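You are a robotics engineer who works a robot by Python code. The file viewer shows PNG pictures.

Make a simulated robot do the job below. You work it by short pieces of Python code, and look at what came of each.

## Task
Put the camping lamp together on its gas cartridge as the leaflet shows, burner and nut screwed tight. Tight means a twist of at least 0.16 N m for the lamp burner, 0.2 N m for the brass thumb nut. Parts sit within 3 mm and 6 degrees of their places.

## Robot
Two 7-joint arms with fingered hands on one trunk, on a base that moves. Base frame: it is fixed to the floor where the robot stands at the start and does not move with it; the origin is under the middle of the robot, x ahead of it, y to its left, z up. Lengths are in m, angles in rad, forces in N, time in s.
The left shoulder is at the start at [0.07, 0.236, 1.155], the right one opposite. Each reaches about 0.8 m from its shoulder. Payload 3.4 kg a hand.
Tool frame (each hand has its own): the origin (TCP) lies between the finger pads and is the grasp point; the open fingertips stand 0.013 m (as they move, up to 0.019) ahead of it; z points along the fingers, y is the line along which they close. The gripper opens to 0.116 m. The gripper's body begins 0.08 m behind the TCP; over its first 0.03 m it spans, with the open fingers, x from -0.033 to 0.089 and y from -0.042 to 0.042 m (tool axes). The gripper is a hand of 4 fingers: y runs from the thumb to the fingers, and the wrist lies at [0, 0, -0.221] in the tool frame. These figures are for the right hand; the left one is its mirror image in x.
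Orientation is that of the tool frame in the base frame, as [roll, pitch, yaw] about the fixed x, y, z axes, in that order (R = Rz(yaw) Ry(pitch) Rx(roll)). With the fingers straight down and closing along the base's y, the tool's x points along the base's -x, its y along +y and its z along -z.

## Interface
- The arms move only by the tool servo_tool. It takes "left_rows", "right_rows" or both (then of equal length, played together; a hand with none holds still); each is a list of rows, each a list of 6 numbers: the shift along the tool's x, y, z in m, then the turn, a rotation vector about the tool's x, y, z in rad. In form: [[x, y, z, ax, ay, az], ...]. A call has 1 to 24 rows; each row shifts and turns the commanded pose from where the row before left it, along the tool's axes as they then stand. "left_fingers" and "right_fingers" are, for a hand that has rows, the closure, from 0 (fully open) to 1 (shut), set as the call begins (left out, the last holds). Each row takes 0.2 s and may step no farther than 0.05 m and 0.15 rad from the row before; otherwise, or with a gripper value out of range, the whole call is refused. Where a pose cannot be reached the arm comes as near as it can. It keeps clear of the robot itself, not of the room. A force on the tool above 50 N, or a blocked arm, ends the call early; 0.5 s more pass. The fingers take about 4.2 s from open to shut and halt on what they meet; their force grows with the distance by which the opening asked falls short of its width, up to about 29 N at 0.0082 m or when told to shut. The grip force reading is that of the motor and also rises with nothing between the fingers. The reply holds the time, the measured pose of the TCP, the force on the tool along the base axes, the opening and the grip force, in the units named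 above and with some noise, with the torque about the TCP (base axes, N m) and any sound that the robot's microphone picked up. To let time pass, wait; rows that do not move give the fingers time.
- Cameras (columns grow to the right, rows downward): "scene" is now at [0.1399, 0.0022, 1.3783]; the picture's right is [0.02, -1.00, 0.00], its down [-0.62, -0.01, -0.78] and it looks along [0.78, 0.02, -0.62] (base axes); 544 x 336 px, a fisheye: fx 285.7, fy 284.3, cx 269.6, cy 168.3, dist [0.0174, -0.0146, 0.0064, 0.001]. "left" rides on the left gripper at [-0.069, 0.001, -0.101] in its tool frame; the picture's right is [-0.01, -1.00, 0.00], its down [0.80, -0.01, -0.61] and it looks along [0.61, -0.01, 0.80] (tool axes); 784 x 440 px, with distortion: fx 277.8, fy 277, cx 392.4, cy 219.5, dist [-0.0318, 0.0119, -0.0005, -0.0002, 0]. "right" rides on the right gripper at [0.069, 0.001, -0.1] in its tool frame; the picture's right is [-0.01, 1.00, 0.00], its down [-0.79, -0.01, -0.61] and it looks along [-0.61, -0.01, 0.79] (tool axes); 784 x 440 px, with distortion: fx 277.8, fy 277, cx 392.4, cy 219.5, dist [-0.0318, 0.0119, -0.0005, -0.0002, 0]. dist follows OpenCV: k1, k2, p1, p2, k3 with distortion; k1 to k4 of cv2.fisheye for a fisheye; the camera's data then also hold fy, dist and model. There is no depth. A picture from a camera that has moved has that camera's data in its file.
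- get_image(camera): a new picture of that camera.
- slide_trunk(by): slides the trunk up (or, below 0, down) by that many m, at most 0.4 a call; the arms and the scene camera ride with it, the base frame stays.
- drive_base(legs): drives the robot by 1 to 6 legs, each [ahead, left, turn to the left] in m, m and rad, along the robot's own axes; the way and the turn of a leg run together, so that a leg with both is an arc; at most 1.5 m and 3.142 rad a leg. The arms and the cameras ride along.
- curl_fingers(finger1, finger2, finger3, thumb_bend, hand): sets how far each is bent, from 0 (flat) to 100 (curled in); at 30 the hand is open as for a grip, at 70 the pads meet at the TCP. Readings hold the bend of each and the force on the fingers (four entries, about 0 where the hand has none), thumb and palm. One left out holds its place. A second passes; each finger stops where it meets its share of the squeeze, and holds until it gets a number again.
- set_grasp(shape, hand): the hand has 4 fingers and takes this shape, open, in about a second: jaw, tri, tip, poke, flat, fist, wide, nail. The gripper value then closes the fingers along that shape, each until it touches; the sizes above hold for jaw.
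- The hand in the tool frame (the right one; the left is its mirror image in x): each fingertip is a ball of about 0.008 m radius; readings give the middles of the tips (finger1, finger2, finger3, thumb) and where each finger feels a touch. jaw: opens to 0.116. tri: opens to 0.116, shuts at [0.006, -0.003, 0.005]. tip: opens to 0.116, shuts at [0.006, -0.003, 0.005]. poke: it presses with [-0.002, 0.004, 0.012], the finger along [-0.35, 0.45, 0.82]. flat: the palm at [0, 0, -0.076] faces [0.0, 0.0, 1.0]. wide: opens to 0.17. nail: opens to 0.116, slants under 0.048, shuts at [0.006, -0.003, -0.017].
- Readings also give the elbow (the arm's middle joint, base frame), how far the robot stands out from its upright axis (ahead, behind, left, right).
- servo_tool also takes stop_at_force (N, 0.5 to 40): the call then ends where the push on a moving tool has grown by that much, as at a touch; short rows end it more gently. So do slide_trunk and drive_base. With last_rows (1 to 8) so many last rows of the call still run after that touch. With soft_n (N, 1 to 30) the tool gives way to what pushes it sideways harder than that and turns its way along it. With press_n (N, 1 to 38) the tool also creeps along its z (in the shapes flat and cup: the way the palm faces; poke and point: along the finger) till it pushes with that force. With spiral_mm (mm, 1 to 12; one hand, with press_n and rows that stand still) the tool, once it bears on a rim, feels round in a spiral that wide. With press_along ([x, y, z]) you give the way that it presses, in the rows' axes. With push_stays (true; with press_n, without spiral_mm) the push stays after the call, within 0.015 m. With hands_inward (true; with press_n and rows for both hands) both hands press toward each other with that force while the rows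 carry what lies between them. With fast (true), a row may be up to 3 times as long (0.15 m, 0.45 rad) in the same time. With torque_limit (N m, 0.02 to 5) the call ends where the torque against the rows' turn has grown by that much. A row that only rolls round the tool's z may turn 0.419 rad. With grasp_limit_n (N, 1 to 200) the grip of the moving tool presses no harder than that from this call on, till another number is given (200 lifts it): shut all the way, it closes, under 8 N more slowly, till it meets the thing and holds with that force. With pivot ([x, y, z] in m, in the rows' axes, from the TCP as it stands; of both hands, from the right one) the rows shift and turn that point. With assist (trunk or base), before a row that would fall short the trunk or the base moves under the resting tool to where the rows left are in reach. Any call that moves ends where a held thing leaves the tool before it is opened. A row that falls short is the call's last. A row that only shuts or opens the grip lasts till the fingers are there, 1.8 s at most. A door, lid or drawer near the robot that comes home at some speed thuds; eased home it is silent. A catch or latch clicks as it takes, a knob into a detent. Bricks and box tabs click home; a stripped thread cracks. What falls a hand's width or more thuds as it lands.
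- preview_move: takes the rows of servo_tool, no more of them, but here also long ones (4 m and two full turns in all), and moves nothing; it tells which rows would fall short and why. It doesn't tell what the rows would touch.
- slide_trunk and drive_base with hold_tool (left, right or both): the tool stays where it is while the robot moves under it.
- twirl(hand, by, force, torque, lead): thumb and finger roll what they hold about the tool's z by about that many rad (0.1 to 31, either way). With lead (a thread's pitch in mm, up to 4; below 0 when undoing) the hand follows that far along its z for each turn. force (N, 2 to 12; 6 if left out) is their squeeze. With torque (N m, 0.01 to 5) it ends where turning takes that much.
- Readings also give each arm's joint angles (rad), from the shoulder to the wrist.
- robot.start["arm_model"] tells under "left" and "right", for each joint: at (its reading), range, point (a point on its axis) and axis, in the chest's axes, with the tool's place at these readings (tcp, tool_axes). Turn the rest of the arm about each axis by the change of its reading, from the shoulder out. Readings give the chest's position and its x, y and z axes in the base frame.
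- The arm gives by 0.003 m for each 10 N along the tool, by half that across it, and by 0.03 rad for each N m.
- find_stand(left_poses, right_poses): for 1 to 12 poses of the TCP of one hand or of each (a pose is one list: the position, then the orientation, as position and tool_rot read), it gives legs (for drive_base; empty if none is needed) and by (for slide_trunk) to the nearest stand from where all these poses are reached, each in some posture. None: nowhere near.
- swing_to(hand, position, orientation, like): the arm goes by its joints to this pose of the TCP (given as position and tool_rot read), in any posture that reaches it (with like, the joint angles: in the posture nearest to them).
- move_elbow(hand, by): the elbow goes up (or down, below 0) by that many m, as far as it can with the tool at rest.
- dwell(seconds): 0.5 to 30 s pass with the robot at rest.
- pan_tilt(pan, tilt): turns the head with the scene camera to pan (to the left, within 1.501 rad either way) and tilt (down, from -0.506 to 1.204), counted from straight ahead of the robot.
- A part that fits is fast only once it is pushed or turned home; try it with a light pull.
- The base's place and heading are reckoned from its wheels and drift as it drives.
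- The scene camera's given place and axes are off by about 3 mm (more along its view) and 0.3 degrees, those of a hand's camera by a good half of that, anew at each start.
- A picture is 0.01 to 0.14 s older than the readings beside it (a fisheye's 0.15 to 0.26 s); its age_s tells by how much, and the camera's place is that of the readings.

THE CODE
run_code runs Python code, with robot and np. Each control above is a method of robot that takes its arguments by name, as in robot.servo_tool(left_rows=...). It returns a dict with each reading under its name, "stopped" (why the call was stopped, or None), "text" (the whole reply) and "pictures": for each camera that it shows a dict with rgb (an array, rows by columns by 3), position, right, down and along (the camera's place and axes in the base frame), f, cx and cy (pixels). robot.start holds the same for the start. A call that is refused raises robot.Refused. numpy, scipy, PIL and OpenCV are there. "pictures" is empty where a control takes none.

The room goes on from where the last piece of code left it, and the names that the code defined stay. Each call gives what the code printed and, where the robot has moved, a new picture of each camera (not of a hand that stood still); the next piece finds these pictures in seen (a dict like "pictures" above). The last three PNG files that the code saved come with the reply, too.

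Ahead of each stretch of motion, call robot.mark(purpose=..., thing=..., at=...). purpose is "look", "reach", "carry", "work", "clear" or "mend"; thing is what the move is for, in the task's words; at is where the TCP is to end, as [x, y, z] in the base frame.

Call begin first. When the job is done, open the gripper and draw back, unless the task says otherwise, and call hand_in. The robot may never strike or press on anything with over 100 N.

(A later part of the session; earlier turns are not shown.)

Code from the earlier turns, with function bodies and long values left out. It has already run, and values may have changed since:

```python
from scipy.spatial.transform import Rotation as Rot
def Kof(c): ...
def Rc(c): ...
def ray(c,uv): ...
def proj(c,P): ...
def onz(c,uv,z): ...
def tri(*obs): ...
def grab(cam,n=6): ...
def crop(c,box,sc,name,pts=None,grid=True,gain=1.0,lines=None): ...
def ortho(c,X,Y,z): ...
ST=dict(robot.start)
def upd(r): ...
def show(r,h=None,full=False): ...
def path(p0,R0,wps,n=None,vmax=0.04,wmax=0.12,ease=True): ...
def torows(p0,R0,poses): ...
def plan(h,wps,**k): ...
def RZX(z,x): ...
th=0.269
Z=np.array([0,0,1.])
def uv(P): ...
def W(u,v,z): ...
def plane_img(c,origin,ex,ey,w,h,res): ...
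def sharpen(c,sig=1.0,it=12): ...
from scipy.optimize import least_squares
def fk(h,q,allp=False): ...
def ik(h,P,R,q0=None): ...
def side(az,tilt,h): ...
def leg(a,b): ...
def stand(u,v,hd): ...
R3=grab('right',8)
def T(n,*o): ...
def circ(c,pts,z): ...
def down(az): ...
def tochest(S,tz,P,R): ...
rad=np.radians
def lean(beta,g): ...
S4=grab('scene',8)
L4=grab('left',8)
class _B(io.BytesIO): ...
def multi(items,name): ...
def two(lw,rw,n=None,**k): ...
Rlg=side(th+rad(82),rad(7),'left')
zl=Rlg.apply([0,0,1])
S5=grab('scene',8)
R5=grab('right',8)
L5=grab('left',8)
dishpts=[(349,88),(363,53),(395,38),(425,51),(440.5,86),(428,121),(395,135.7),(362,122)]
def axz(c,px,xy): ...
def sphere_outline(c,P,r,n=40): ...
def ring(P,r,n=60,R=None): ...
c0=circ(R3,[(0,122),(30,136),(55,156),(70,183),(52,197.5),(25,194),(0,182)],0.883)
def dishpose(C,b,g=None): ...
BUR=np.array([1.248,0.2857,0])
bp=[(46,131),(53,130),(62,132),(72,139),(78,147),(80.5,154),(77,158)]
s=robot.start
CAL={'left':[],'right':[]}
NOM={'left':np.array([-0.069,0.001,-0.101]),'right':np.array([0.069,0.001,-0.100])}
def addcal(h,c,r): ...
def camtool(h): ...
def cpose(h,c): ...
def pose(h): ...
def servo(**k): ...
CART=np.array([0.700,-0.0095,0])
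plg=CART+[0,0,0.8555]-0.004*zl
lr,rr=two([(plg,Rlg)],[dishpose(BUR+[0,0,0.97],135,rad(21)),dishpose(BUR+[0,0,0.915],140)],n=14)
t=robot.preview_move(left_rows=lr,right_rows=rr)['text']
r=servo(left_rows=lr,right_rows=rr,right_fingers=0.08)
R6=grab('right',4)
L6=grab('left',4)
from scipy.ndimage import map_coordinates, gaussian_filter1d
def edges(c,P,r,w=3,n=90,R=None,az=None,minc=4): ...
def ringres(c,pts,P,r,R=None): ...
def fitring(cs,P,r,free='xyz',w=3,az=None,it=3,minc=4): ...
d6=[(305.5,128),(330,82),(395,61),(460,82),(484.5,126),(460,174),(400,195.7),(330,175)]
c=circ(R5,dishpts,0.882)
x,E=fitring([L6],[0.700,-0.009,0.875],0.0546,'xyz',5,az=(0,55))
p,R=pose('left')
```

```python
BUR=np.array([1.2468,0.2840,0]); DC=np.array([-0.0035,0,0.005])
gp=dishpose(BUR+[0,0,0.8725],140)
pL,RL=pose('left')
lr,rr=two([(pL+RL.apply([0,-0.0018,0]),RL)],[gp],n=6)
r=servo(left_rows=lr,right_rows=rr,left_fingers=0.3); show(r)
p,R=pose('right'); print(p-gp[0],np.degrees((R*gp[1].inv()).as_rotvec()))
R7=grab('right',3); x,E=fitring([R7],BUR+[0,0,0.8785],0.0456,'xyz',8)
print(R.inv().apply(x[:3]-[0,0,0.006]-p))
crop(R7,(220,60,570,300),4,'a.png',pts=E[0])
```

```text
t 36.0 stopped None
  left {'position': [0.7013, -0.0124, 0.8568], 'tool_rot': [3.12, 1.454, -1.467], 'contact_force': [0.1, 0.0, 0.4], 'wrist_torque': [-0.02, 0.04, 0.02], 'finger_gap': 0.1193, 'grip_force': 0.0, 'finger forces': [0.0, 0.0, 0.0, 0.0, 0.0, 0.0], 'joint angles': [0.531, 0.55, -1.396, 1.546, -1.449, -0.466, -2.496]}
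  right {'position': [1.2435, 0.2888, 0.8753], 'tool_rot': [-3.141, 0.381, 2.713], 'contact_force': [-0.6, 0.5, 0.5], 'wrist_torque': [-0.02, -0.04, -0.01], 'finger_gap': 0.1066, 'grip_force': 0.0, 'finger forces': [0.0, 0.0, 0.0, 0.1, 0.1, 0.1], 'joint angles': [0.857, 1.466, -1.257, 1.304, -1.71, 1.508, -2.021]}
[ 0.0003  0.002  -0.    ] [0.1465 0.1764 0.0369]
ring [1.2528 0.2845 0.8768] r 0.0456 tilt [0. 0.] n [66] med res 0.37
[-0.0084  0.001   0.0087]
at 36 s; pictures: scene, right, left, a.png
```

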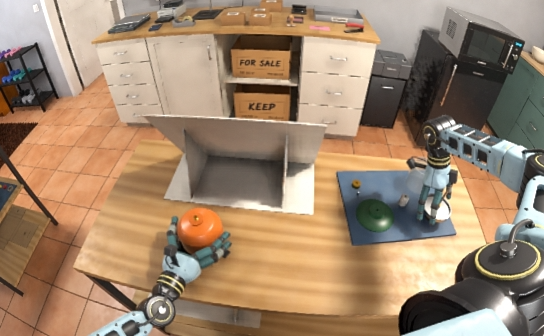

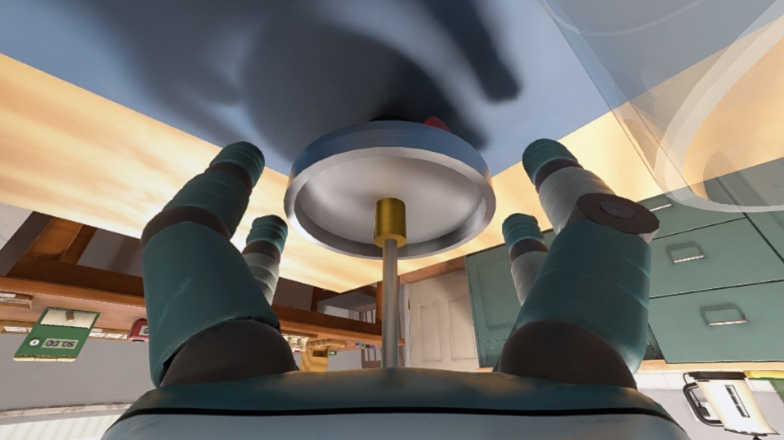

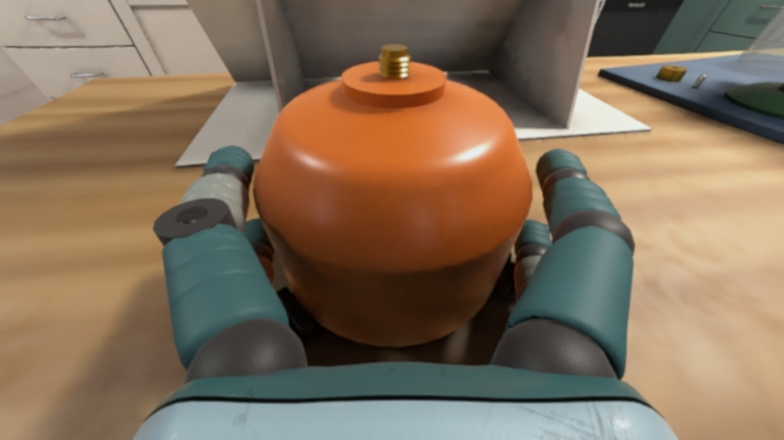

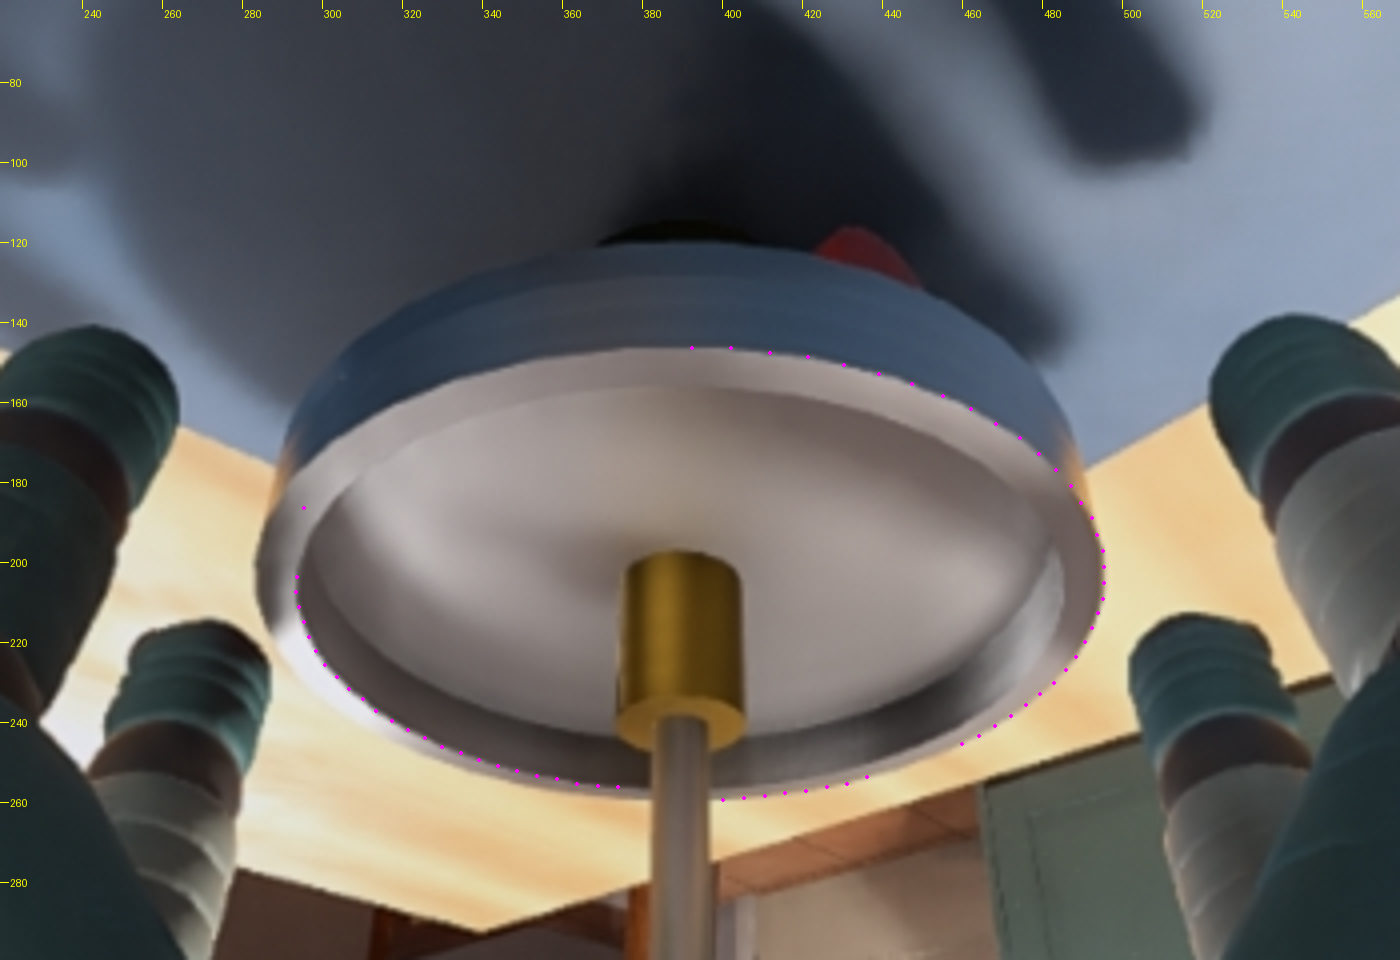

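```python
d7=[(283,200),(310,167),(390,146.3),(470,166),(495.5,202),(460,245.5),(400,259.3),(320,246)]
c=circ(R7,d7,0.8785); print(c)
x,E=fitring([R7],c[0],c[1],'xyr',2)
for rr_ in (0.045,0.0455,0.046):
    x,E=fitring([R7],x[:3],rr_,'xyz',2); print(R.inv().apply(x[:3]-[0,0,0.006]-p))
    fitring([R6],[1.2465,0.284,0.879],rr_,'xyz',2.5)
x,E=fitring([R7],x[:3],0.0455,'xyz',2); fitring([R7],x[:3]-[0,0,0.012],0.0455,'z',3,az=(0,50)); fitring([R7],x[:3],0.041,'r',2)
```

```text
(array([1.2501, 0.2834, 0.8785]), 0.0465, 0.0002)
ring [1.2501 0.2833 0.8785] r 0.0466 tilt [0. 0.] n [88] med res 0.10
ring [1.2507 0.2837 0.879 ] r 0.0450 tilt [0. 0.] n [61] med res 0.37
[-0.0077 -0.0005  0.006 ]
ring [1.2455 0.2844 0.8805] r 0.0450 tilt [0. 0.] n [89] med res 0.10
ring [1.2509 0.2844 0.8785] r 0.0455 tilt [0. 0.] n [57] med res 0.30
[-0.0073  0.0002  0.0065]
ring [1.2466 0.2839 0.8793] r 0.0455 tilt [0. 0.] n [89] med res 0.10
ring [1.2488 0.2839 0.8793] r 0.0460 tilt [0. 0.] n [88] med res 0.10
[-0.0061 -0.0011  0.0051]
ring [1.2477 0.2835 0.8782] r 0.0460 tilt [0. 0.] n [89] med res 0.10
ring [1.2478 0.2844 0.88  ] r 0.0455 tilt [0. 0.] n [88] med res 0.10
ring [1.2478 0.2844 0.8679] r 0.0455 tilt [0. 0.] n [24] med res 0.12
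ring [1.2478 0.2844 0.88  ] r 0.0413 tilt [0. 0.] n [82] med res 0.10
at 36 s; pictures: none, as the robot has not moved
```

```python
Z6=[0.0]*6
r=servo(left_rows=[Z6]*6,right_rows=[[0,-0.0008,0,0,0,0]]+[Z6]*5,left_fingers=1.0,right_fingers=1.0,grasp_limit_n=20); show(r,full=True)
RD=0.0457
R8=grab('right',3); L8=grab('left',3); crop(R8,(220,60,570,370),3,'a.png',pts=proj(R8,ring(x[:3],0.0455)))
```

```text
time_s: 39.2
left_position: [0.701, -0.0128, 0.8571]
left_tool_rot: [3.126, 1.452, -1.457]
left_contact_force: [-3.1, -0.9, 1.0]
left_mean force: [-1.99, -1.06, 0.99]
left_wrist_torque: [0.0, -0.03, 0.04]
left_finger_gap: 0.1027
left_grip_force: 20.2
left_shape: wide
left_bend: [34.0, 35.0, 36.0, 35.0]
left_finger forces: [22.9, 22.0, 19.4, 0.1, 23.6, 0.0]
left_fingertips: [[-0.0192, 0.0597, 0.0053], [0.0196, 0.0589, 0.0053], [0.0187, -0.0576, 0.0045], [-0.0184, -0.0578, 0.005]]
left_touch: [[-0.0189, 0.0542, -0.0042], [0.0182, 0.0533, -0.0019], [0.0185, -0.0526, 0.0013], [-0.0189, -0.0527, -0.0033]]
left_joint angles: [0.531, 0.552, -1.396, 1.548, -1.449, -0.466, -2.496]
left_elbow: [0.6762, -0.4998, 1.0147]
right_position: [1.2431, 0.2868, 0.8737]
right_tool_rot: [3.141, 0.386, 2.714]
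right_contact_force: [2.5, -2.0, -0.2]
right_mean force: [2.22, -1.27, -0.06]
right_wrist_torque: [-0.07, -0.06, 0.03]
right_finger_gap: 0.0703
right_grip_force: 20.2
right_shape: jaw
right_bend: [48.0, 43.0, 42.0, 48.0]
right_finger forces: [18.5, 18.4, 21.0, 0.0, 18.7, 0.0]
right_fingertips: [[0.0192, 0.0398, 0.0051], [-0.0192, 0.047, 0.0048], [-0.0188, -0.0476, 0.0051], [0.0183, -0.0402, 0.0046]]
right_touch: [[0.0151, 0.0383, -0.0036], [-0.0177, 0.0429, 0.002], [-0.0169, -0.0443, 0.0028], [0.0159, -0.0387, -0.0029]]
right_joint angles: [0.853, 1.468, -1.26, 1.307, -1.71, 1.506, -2.019]
right_elbow: [1.3148, 0.0808, 1.2008]
left joints allow a turn about the tool's z of: [0.524, -5.411]
right joints allow a turn about the tool's z of: [4.887, -0.873]
trunk travel left (down, up): [-0.736, 0.204]
robot x, y, heading: [1.0615, -0.3723, 2.401]
stands out: [0.565, 0.263, 0.423, 0.678]
chest position: [1.0617, -0.3699, 1.2298]
chest axes: [[-0.739, 0.6737, -0.0016], [-0.6737, -0.739, 0.0014], [-0.0002, 0.0022, 1.0]]
head pan, tilt: [-0.421, 0.798]
at 39 s; pictures: scene, right, left, a.png
```

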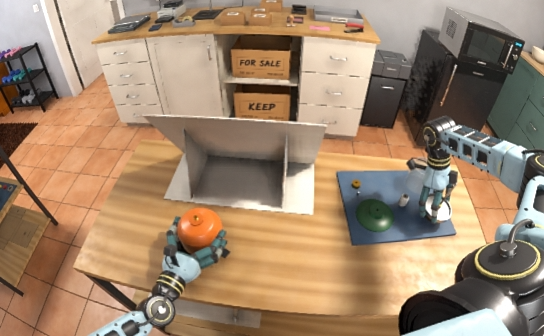

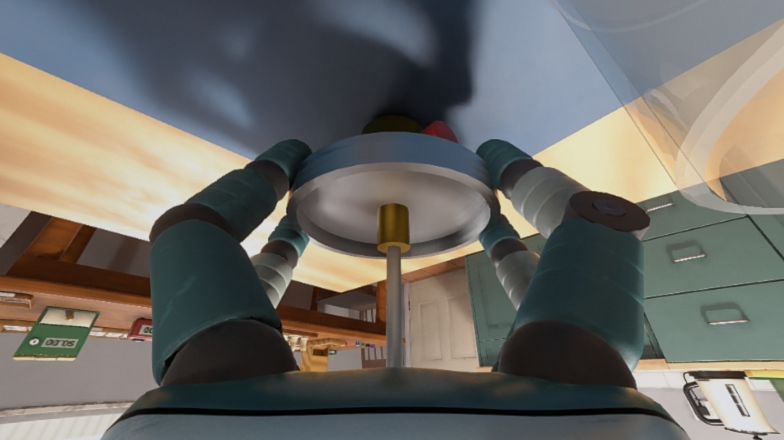

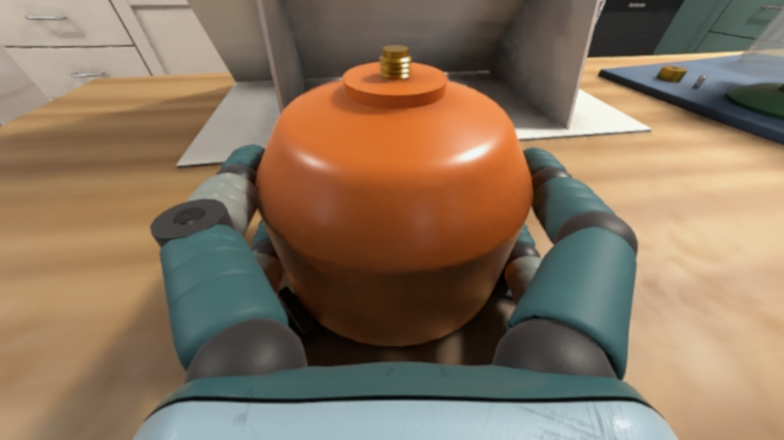

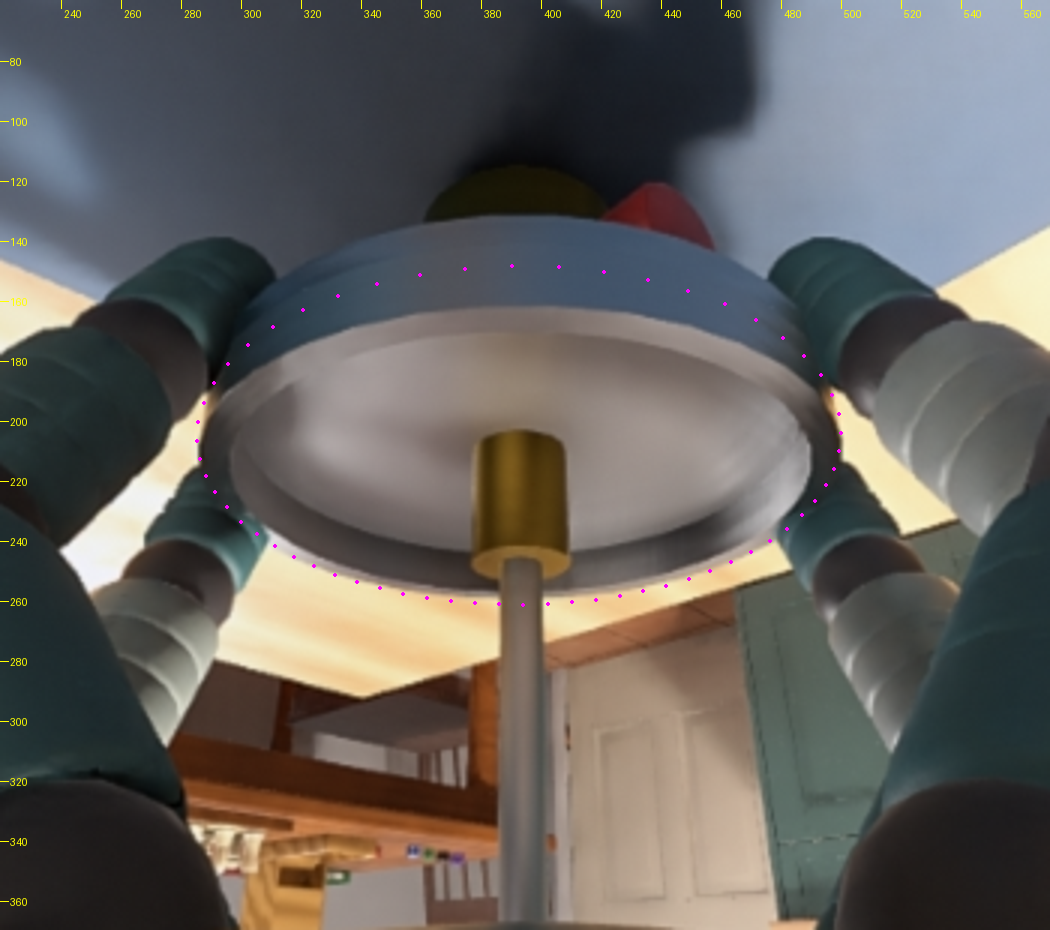

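```python
def fitpts(c,pts,P,r,free='xyzab',ab=(0,0)):
    x=np.r_[P,r,ab]; idx=['xyzrab'.index(k) for k in free]
    def f(y):
        z=x.copy(); z[idx]=y; return ringres(c,pts,z[:3],z[3],Rot.from_rotvec([z[4],z[5],0]))
    s=least_squares(f,x[idx],x_scale=0.001); x[idx]=s.x; return x
def refit(c,x,free='xyzab',w=2,az=None,it=3,minc=4,quiet=False):
    x=np.array(x,float); idx=['xyzrab'.index(k) for k in free]
    for k in range(it):
        e=edges(c,x[:3],x[3],w if k==0 else min(w,2),R=Rot.from_rotvec([x[4],x[5],0]),az=az,minc=minc)
        def f(y):
            z=x.copy(); z[idx]=y; return ringres(c,e,z[:3],z[3],Rot.from_rotvec([z[4],z[5],0]))
        s=least_squares(f,x[idx],loss='cauchy',f_scale=0.3,x_scale=0.001); x[idx]=s.x
    if not quiet: print('ring',x[:3],'r %.4f tilt'%x[3],np.degrees(x[4:]).round(2),'n',len(e),'med %.2f'%np.median(np.abs(s.fun)))
    return x,e
x8=fitpts(R8,[(285,208),(310,179),(393,161.3),(470,177),(499.5,207),(470,241),(415,257.5),(370,257.5),(320,243)],[1.248,0.284,0.88],RD)
x8,e=refit(R8,x8)
def intool(c,x):
    p,R=cpose('right',c); return R.inv().apply(x[:3]-p),R.inv().apply(Rot.from_rotvec([x[4],x[5],0]).apply(Z))
def fromtool(c,o,a,r):
    p,R=cpose('right',c); n=R.apply(a); w=np.cross(Z,n); w*=np.arcsin(np.linalg.norm(w))/max(np.linalg.norm(w),1e-9); return np.r_[p+R.apply(o),r,w[:2]]
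oD,aD=intool(R8,x8); print(oD,aD,np.degrees(np.arctan2(-aD[0],-aD[2])))
robot.mark(purpose="carry",thing="lamp burner",at=[0.70,-0.01,0.96])
p,R=pose('right')
r=servo(right_rows=plan('right',[(p+[0,0,0.10],R)],n=7)+[Z6]*3); show(r,'right'); print(r['right_mean force'],r['right_fingertips'])
R9=grab('right',3); x9,e=refit(R9,fromtool(R9,oD,aD,RD),w=3); oD,aD=intool(R9,x9); print(oD,aD,np.degrees(np.arctan2(-aD[0],-aD[2])))
crop(R9,(220,60,570,370),3,'a.png',pts=e)
```

```text
ring [1.2493 0.2839 0.881 ] r 0.0457 tilt [1.42 3.48] n 83 med 0.11
[-0.0093  0.0003 -0.0033] [-0.4359  0.0026 -0.9   ] 25.84432585898756
t 41.3 stopped None
  right {'position': [1.2431, 0.2861, 0.9746], 'tool_rot': [-3.141, 0.382, 2.715], 'contact_force': [0.3, -0.5, -1.3], 'wrist_torque': [0.0, 0.03, 0.0], 'finger_gap': 0.0533, 'grip_force': 20.0, 'finger forces': [8.6, 15.5, 21.5, 0.1, 4.8, 0.1], 'joint angles': [0.963, 1.592, -1.122, 1.445, -1.709, 1.754, -2.032]}
[-0.07, -0.1, -1.38] [[0.019, 0.0237, 0.003], [-0.0185, 0.0446, 0.0059], [-0.0191, -0.0488, 0.0052], [0.0191, -0.026, 0.003]]
ring [1.2495 0.2826 0.9823] r 0.0457 tilt [3.39 2.36] n 26 med 0.77
[-0.0098  0.0007 -0.0029] [-0.4279 -0.0367 -0.9031] 25.352002529943807
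at 41 s; pictures: scene, right, a.png
```

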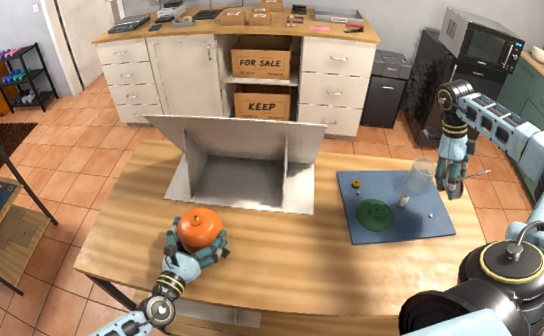

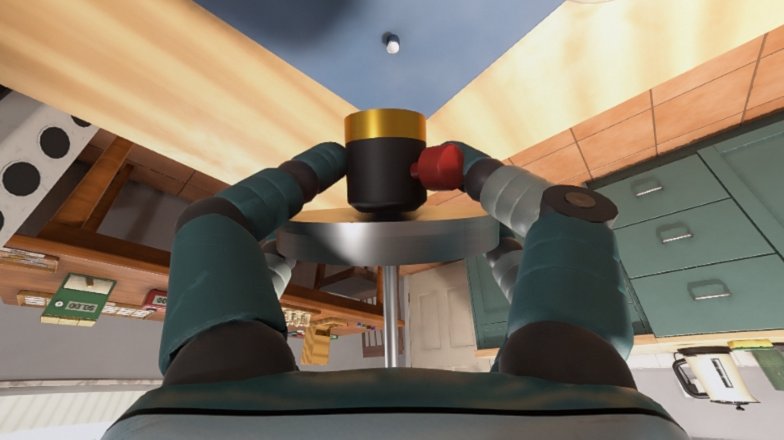

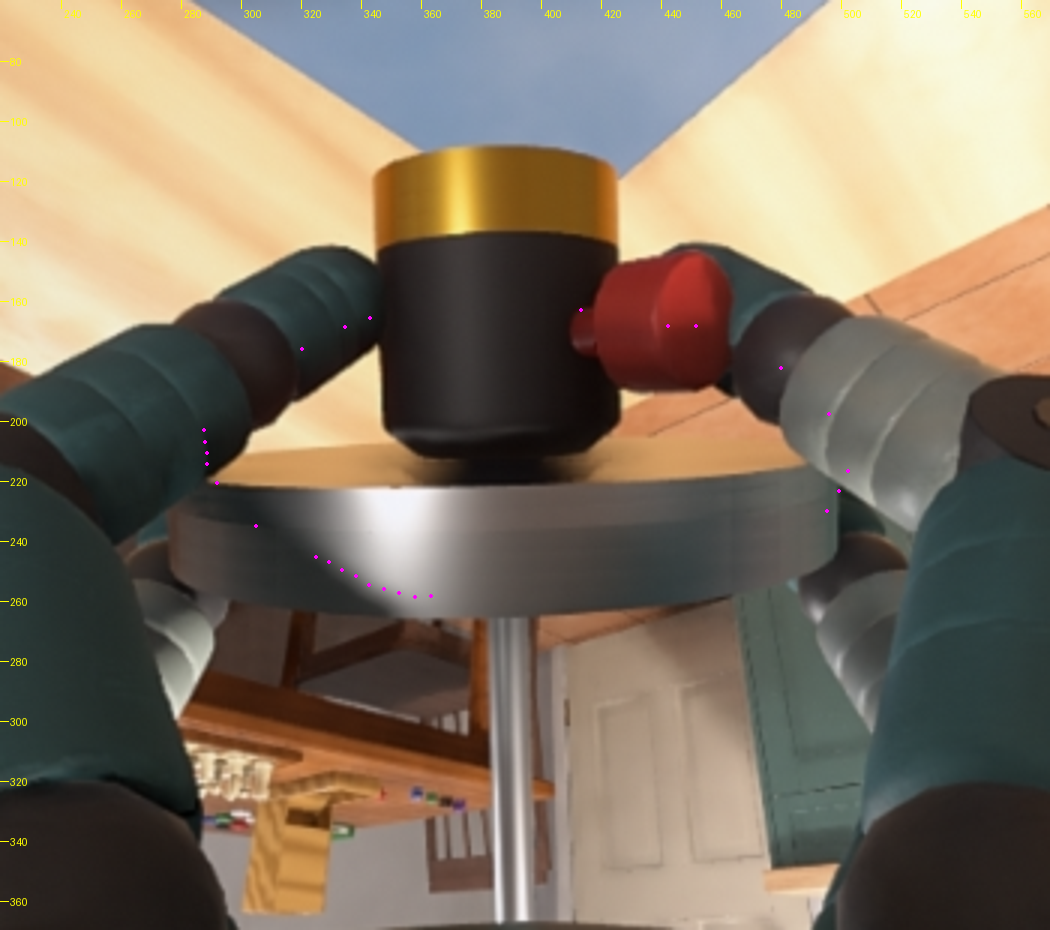

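```python
print({k:v for k,v in ST.items() if k.startswith('right')}); print([l for l in ST['text'].split('\n') if not l.startswith(('left','right'))])
a=grab('right',2); b=grab('right',2)
print(np.abs(a['rgb'][100:280,280:500].astype(float)-R9['rgb'][100:280,280:500]).mean(),np.abs(a['rgb'][100:280,280:500].astype(float)-b['rgb'][100:280,280:500]).mean(),np.abs(seen['right']['rgb'][100:280,280:500].astype(float)-b['rgb'][100:280,280:500]).mean(),np.abs(r['pictures']['right']['rgb'][100:280,280:500].astype(float)-b['rgb'][100:280,280:500]).mean())
print(robot.get_image(camera='right')['text'])
R9=grab('right',4); S9=grab('scene',8)
crop(R9,(240,90,550,300),5,'a.png',gain=1.5); crop(S9,(405,125,505,230),10,'b.png')
```

```text
{'right_position': [1.2431, 0.2861, 0.9746], 'right_tool_rot': [-3.141, 0.382, 2.715], 'right_contact_force': [0.3, -0.5, -1.3], 'right_wrist_torque': [0.0, 0.03, 0.0], 'right_finger_gap': 0.0533, 'right_grip_force': 20.0, 'right_shape': 'jaw', 'right_bend': [60.0, 45.0, 42.0, 55.0], 'right_finger forces': [8.6, 15.5, 21.5, 0.1, 4.8, 0.1], 'right_fingertips': [[0.019, 0.0237, 0.003], [-0.0185, 0.0446, 0.0059], [-0.0191, -0.0488, 0.0052], [0.0191, -0.026, 0.003]], 'right_joint angles': [0.963, 1.592, -1.122, 1.445, -1.709, 1.754, -2.032], 'right_elbow': [1.338, 0.0695, 1.2282], "right joints allow a turn about the tool's z of": [4.887, -0.873], 'right_mean force': [-0.07, -0.1, -1.38], 'right_touch': [[0.021, 0.0249, -0.0104], [-0.018, 0.0395, 0.0041], [-0.0176, -0.0456, -0.0024], [0.0177, -0.0188, 0.0035]]}
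['time_s: 41.3', 'trunk travel left (down, up): [-0.736, 0.204]', 'robot x, y, heading: [1.0615, -0.3723, 2.403]', 'stands out: [0.565, 0.263, 0.423, 0.677]', 'chest position: [1.0614, -0.3698, 1.2298]', 'chest axes: [[-0.739, 0.6736, -0.0019], [-0.6737, -0.739, 0.0014], [-0.0005, 0.0023, 1.0]]', 'head pan, tilt: [-0.421, 0.798]']
Traceback (most recent call last):
  File "code32", line 4, in <module>
    print(np.abs(a['rgb'][100:280,280:500].astype(float)-R9['rgb'][100:280,280:500]).mean(),np.abs(a['rgb'][100:280,280:500].astype(float)-b['rgb'][100:280,280:500]).mean(),np.abs(seen['right']['rgb'][100:280,280:500].astype(float)-b['rgb'][100:280,280:500]).mean(),np.abs(r['pictures']['right']['rgb'][100:280,280:500].astype(float)-b['rgb'][100:280,280:500]).mean())
                                                                                                                                                                                                                                                                                 ~~~~~~~~~~~~~^^^^^^^^^
KeyError: 'right'
at 41 s; pictures: none, as the robot has not moved
```

```python
df=lambda a,b:np.abs(a['rgb'][100:280,280:500].astype(float)-b['rgb'][100:280,280:500]).mean()
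print(df(a,R9),df(a,b),df(seen['right'],b))
g_=robot.get_image(camera='right'); print(g_['text'],g_['taken'])
R9=grab('right',4); S9=grab('scene',8)
crop(R9,(240,90,550,300),5,'a.png',gain=1.5); crop(S9,(405,125,505,230),10,'b.png')
```

```text
2.566818181818182 0.63510101010101 3.201111111111111
taken
at 41 s; pictures: a.png, b.png
```

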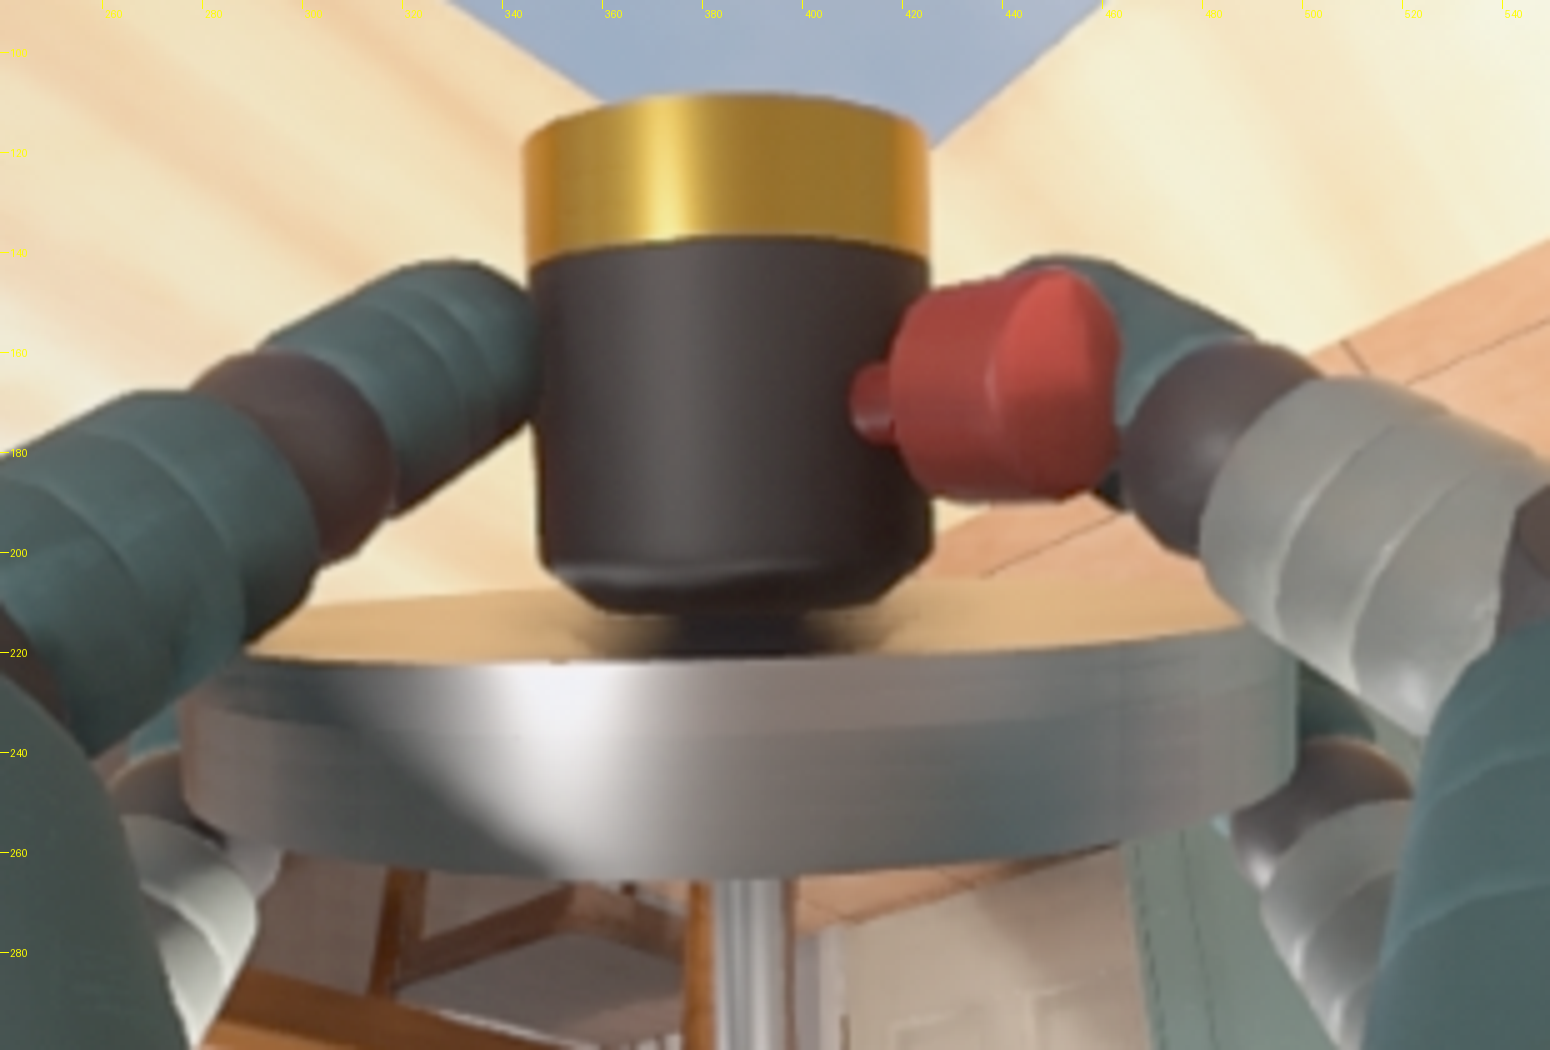

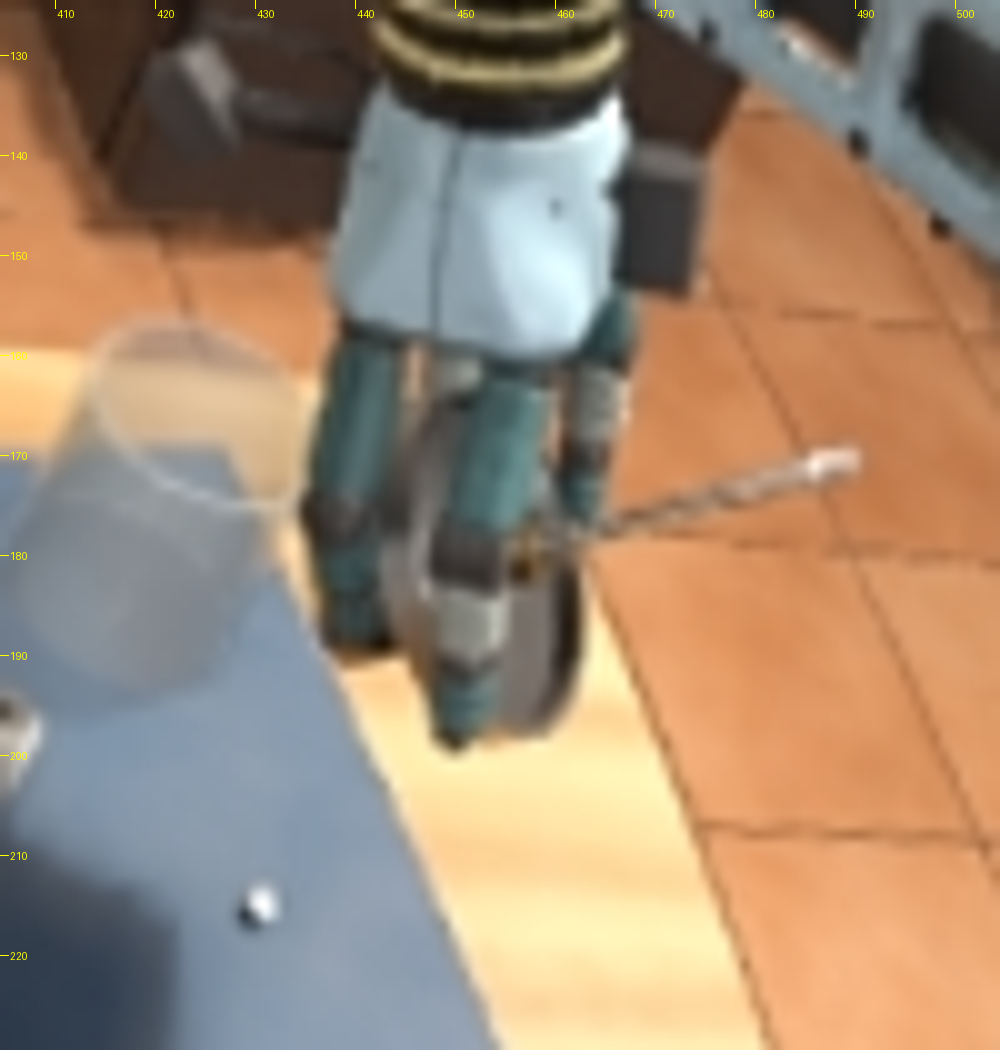

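```python
def alignZ(a):
    a=np.array(a,float); a/=np.linalg.norm(a); w=np.cross(Z,a); s=np.linalg.norm(w)
    return Rot.from_rotvec(w/max(s,1e-12)*np.arctan2(s,a[2]))
def pdist(pts,q):
    A=q;B=np.roll(q,-1,0);d=B-A; pts=np.array(pts,float)
    t=np.clip(((pts[:,None]-A)*d).sum(2)/np.maximum((d*d).sum(1),1e-12),0,1); e=pts[:,None]-(A+t[...,None]*d); n=np.linalg.norm(e,axis=2); j=n.argmin(1); i=np.arange(len(pts))
    return n[i,j]*np.sign(e[i,j,0]*d[j,1]-e[i,j,1]*d[j,0])
def linedist(c,pts,P,a):
    d=np.atleast_2d(ray(c,pts)); n=np.cross(d,a); n/=np.linalg.norm(n,axis=1)[:,None]; return n@(P-c['position'])
def px(X,Y,x0=240,y0=90,s=5): return (x0+X/s-.5,y0+Y/s-.5)
top=[px(*q) for q in [(190,810),(280,850),(450,873),(650,880),(900,873),(1100,850),(1250,808),(1293,770)]]
bot=[px(*q) for q in [(260,657),(450,663),(650,661),(900,655),(1100,643),(1230,628),(320,606),(500,590),(1000,576),(1180,577)]]
base=[px(*q) for q in [(526,138),(600,105),(730,91),(850,103),(925,135)]]
brass=[px(*q) for q in [(535,262),(620,243),(760,235),(870,244),(925,258)]]
p,R=cpose('right',R9)
def f(y):
    P=p+R.apply(y[:3]); a=R.apply([-np.sin(y[3]),y[4],-np.cos(y[3])]); a/=np.linalg.norm(a); Q=alignZ(a)
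    o=[pdist(top,proj(R9,ring(P,RD,180,Q))),pdist(bot,proj(R9,ring(P-0.012*a,RD,180,Q))),pdist(base,proj(R9,ring(P-y[5]*a,y[6],120,Q))),pdist(brass,proj(R9,ring(P-y[7]*a,y[6],120,Q))),
       2500*linedist(R9,[(389.5,275),(390.2,365)],P,a),2500*(np.abs(linedist(R9,[px(523,170),px(930,170)],P,a))-y[6]),2500*(np.abs(linedist(R9,[px(180,750),px(1297,720)],P,a))-RD)]
    return np.concatenate(o)
s=least_squares(f,[-0.02,0,-0.01,rad(60),0,0.048,0.018,0.038],x_scale=[.001]*3+[.01,.01,.001,.001,.001]); y=s.x
print(y,np.degrees(y[3]),np.abs(s.fun).max(),np.abs(s.fun).mean())
oD=y[:3]; aD=np.array([-np.sin(y[3]),y[4],-np.cos(y[3])]); aD/=np.linalg.norm(aD); HB=y[5]
e1=np.cross(aD,[0,1,0])
for t in ST['right_fingertips']+ST['right_touch']:
    d=np.array(t)-oD; print('axial %.4f  fore %.4f radial %.4f'%(d@aD,d@e1,np.linalg.norm(d-(d@aD)*aD)))
print(e1,proj(S9,p+R.apply(oD+0.102*aD)))
```

```text
[-0.0095 -0.0018 -0.0166  0.8886  0.0234  0.051   0.0172  0.0407] 50.910400956001226 7.325520358695114 2.1015519497750765
axial -0.0338  fore 0.0028 radial 0.0264
axial -0.0061  fore -0.0231 radial 0.0520
axial -0.0073  fore -0.0230 radial 0.0522
axial -0.0351  fore 0.0028 radial 0.0236
axial -0.0269  fore 0.0144 radial 0.0309
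axial -0.0054  fore -0.0214 radial 0.0466
axial -0.0036  fore -0.0161 radial 0.0466
axial -0.0341  fore 0.0016 radial 0.0163
[ 0.6304  0.     -0.7759] [487.7797 163.5832]
at 41 s; pictures: none, as the robot has not moved
```

```python
res=[]
for g0 in (55,60,65,70):
  for x0 in (-0.015,-0.025):
    for z0 in (-0.015,-0.005):
        s=least_squares(f,[x0,0,z0,rad(g0),0,0.05,0.018,0.04],x_scale=[.001]*3+[.01,.01,.001,.001,.001]); res.append((s.cost,s.x,np.abs(s.fun).mean()))
res.sort(key=lambda t:t[0]); y=res[0][1]; print([round(t[0],1) for t in res],y,np.degrees(y[3]),res[0][2])
oD=y[:3]; aD=np.array([-np.sin(y[3]),y[4],-np.cos(y[3])]); aD/=np.linalg.norm(aD); HB=y[5]; yB=y.copy()
e1=np.cross(aD,[0,1,0])
for t in ST['right_fingertips']+ST['right_touch']:
    d=np.array(t)-oD; print('axial %.4f  fore %.4f radial %.4f'%(d@aD,d@e1,np.linalg.norm(d-(d@aD)*aD)))
print(proj(S9,p+R.apply(oD+0.102*aD)))
def burner_pts(c,p,R):
    P=p+R.apply(oD); a=R.apply(aD); Q=alignZ(a)
    return proj(c,np.vstack([ring(P,RD,90,Q),ring(P-0.012*a,RD,90,Q),ring(P-yB[5]*a,yB[6],60,Q),ring(P-yB[7]*a,yB[6],60,Q)]))
crop(R9,(240,90,550,300),5,'a.png',gain=1.5,pts=burner_pts(R9,p,R))
```

```text
[np.float64(4.0), np.float64(4.0), np.float64(4.0), np.float64(4.0), np.float64(4.0), np.float64(4.0), np.float64(45.0), np.float64(159.2), np.float64(222.3), np.float64(222.3), np.float64(222.3), np.float64(362.6), np.float64(550.2), np.float64(550.2), np.float64(550.2), np.float64(628.9)] [-0.0115 -0.0021 -0.0085  1.0211  0.0172  0.0503  0.017   0.0402] 58.503487622998776 0.37138896388868825
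axial -0.0315  fore 0.0061 radial 0.0270
axial -0.0007  fore -0.0159 radial 0.0493
axial -0.0014  fore -0.0157 radial 0.0493
axial -0.0325  fore 0.0062 radial 0.0242
axial -0.0262  fore 0.0186 radial 0.0331
axial -0.0003  fore -0.0141 radial 0.0439
axial 0.0013  fore -0.0084 radial 0.0444
axial -0.0314  fore 0.0050 radial 0.0170
[490.4285 172.0384]
at 41 s; pictures: a.png
```

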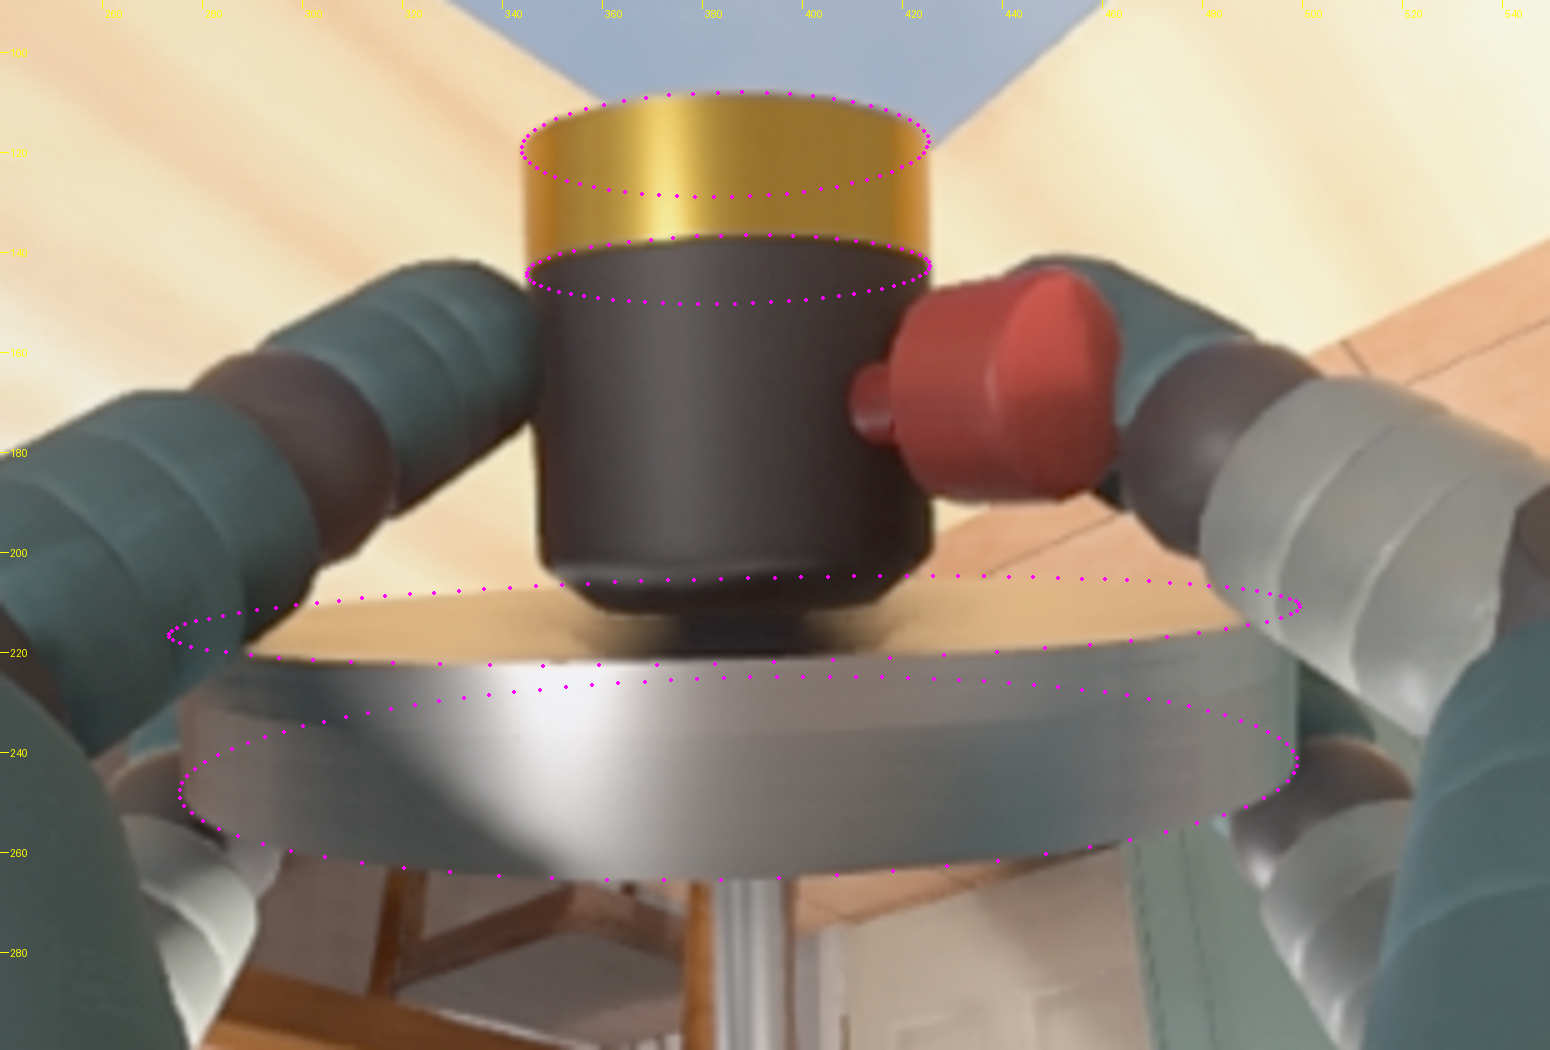

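```python
def holdR(a,b):
    """tool rotation that makes tool-frame axis a vertical, hand toward table azimuth b"""
    g=np.arctan2(-a[0],-a[2]); R=lean(th+rad(b),g); return alignZ(R.apply(a)).inv()*R
def holdpose(P,o,a,b): R=holdR(a,b); return (np.array(P)-R.apply(o),R)
oB=oD-HB*aD
VAL=np.array([0.7003,-0.0100,0.916])
def checkq(ps,q=None):
    q=ST['right_joint angles'] if q is None else q; S=ST['robot x, y, heading']; tz=ST['chest position'][2]; Rb=Rot.from_euler('z',S[2])
    for P,R in ps:
        q,e=ik('right',*tochest(S,tz,P,R),q); pts=fk('right',q,True)[2]
        print(q.round(2),round(e,4),'elbow',uv(Rb.apply(pts[3])+[S[0],S[1],tz]).round(3),'wrist',uv(P+R.apply([0,0,-0.221])).round(3))
p,R=pose('right')
wps=[holdpose(W(0.62,0.15,0.95),oB,aD,42),holdpose(VAL+[0,0,0.018],oB,aD,27)]
ps=path(p,R,wps,n=19); turn=[holdpose(VAL,oB,aD,b) for b in (27,5,-15,-35,-55)]
print(np.linalg.norm(np.array(torows(p,R,ps))[:,3:],axis=1).max(),np.linalg.norm(np.array(torows(p,R,ps))[:,:3],axis=1).max())
print(robot.preview_move(right_rows=torows(p,R,ps+turn))['text']); checkq(ps[::2]+turn)
```

```text
0.15515976135433046 0.05767235592993997
every row is in reach
right fingertips at the last pose, as now bent (base frame): [[0.689, -0.032, 0.933], [0.66, -0.034, 0.965], [0.719, 0.038, 0.964], [0.721, 0.006, 0.933]]
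[ 0.95  1.58 -1.11  1.44 -1.69  1.79 -1.98] 0.0 elbow [0.972 0.054 1.227] wrist [0.874 0.342 1.181]
[ 0.92  1.55 -1.07  1.43 -1.55  1.9  -1.73] 0.0 elbow [0.968 0.059 1.223] wrist [0.866 0.345 1.176]
[ 0.91  1.52 -1.09  1.43 -1.35  1.97 -1.4 ] 0.0 elbow [0.963 0.064 1.217] wrist [0.852 0.346 1.165]
[ 0.88  1.5  -1.08  1.47 -1.12  1.93 -1.04] 0.0 elbow [0.96  0.067 1.212] wrist [0.835 0.341 1.15 ]
[ 0.79  1.49 -1.04  1.55 -0.91  1.79 -0.7 ] 0.0 elbow [0.96  0.067 1.208] wrist [0.813 0.327 1.132]
[ 0.73  1.49 -1.04  1.67 -0.73  1.55 -0.41] 0.0 elbow [0.961 0.066 1.205] wrist [0.786 0.302 1.114]
[ 0.71  1.46 -1.05  1.81 -0.66  1.26 -0.16] 0.0 elbow [0.957 0.068 1.198] wrist [0.746 0.27  1.101]
[ 0.77  1.25 -1.06  1.84 -0.82  1.06  0.12] 0.0 elbow [0.921 0.093 1.161] wrist [0.664 0.25  1.097]
[ 0.88  0.92 -1.12  1.71 -1.06  0.92  0.4 ] 0.0 elbow [0.845 0.122 1.122] wrist [0.562 0.238 1.09 ]
[ 0.96  0.74 -1.18  1.57 -1.15  0.85  0.5 ] 0.0 elbow [0.794 0.131 1.112] wrist [0.505 0.233 1.086]
[ 0.93  0.72 -1.19  1.54 -1.15  0.84  0.46] 0.0 elbow [0.791 0.128 1.105] wrist [0.505 0.233 1.068]
[ 0.76  0.81 -1.11  1.85 -1.82  0.56  1.23] 0.0 elbow [0.826 0.111 1.089] wrist [0.524 0.165 1.068]
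[ 0.42  0.65 -0.83  2.03 -2.62  0.77  1.86] 0.0 elbow [0.82  0.059 1.027] wrist [0.519 0.1   1.068]
[ 1.3   0.67 -1.76  2.06 -2.85  1.01  2.99] 0.0221 elbow [0.761 0.153 1.165] wrist [0.491 0.041 1.068]
[ 1.11  0.49 -1.52  1.98 -2.85  1.43  2.99] 0.0384 elbow [0.719 0.135 1.118] wrist [ 0.445 -0.005  1.068]
at 41 s; pictures: scene
```

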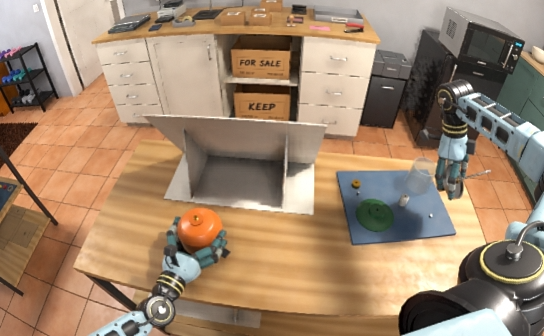

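```python
print([uv(x).round(3) for x in onz(S4,[(143,113.5),(327,123.5)],1.089)])
wps=[holdpose(W(0.63,0.14,0.952),oB,aD,42),holdpose(VAL+[0,0,0.016],oB,aD,23)]
rows=plan('right',wps,n=24); t=robot.preview_move(right_rows=rows)['text']; assert t.startswith('every'),t
robot.mark(purpose="carry",thing="lamp burner",at=holdpose(VAL,oB,aD,23)[0].tolist())
r=servo(right_rows=rows); show(r); print(r['right_fingertips'])
R10=grab('right',3);L10=grab('left',3); p,R=cpose('right',R10)
print(p+R.apply(oB)-VAL,R.apply(aD))
crop(R10,(240,20,550,300),4,'a.png',gain=1.3,pts=np.vstack([burner_pts(R10,p,R),proj(R10,ring(VAL,0.0042,16)),proj(R10,ring(VAL-[0,0,0.0085],0.017,40))]))
```

```text
[array([0.186, 0.3  , 1.089]), array([0.601, 0.311, 1.089])]
t 46.7 stopped None
  left {'position': [0.7011, -0.0127, 0.857], 'tool_rot': [3.126, 1.452, -1.459], 'contact_force': [0.5, 0.3, 0.9], 'wrist_torque': [-0.03, 0.02, 0.01], 'finger_gap': 0.1021, 'grip_force': 20.2, 'finger forces': [21.7, 21.5, 19.8, 0.1, 24.5, 0.0], 'joint angles': [0.529, 0.55, -1.395, 1.552, -1.443, -0.466, -2.505]}
  right {'position': [0.7009, -0.0096, 0.9666], 'tool_rot': [3.092, 1.019, 0.632], 'contact_force': [0.9, -0.5, -0.3], 'wrist_torque': [0.0, 0.07, -0.01], 'finger_gap': 0.0533, 'grip_force': 19.9, 'finger forces': [9.1, 14.2, 17.5, 0.0, 5.4, 0.0], 'joint angles': [1.119, 0.805, -1.422, 1.635, -1.026, 0.677, 0.513]}
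[[0.0191, 0.0224, 0.0039], [-0.019, 0.044, 0.0063], [-0.0191, -0.0488, 0.0052], [0.0191, -0.026, 0.003]]
[-0.0017  0.0018  0.0142] [-0.0085  0.0061  0.9999]
at 47 s; pictures: scene, right, a.png
```

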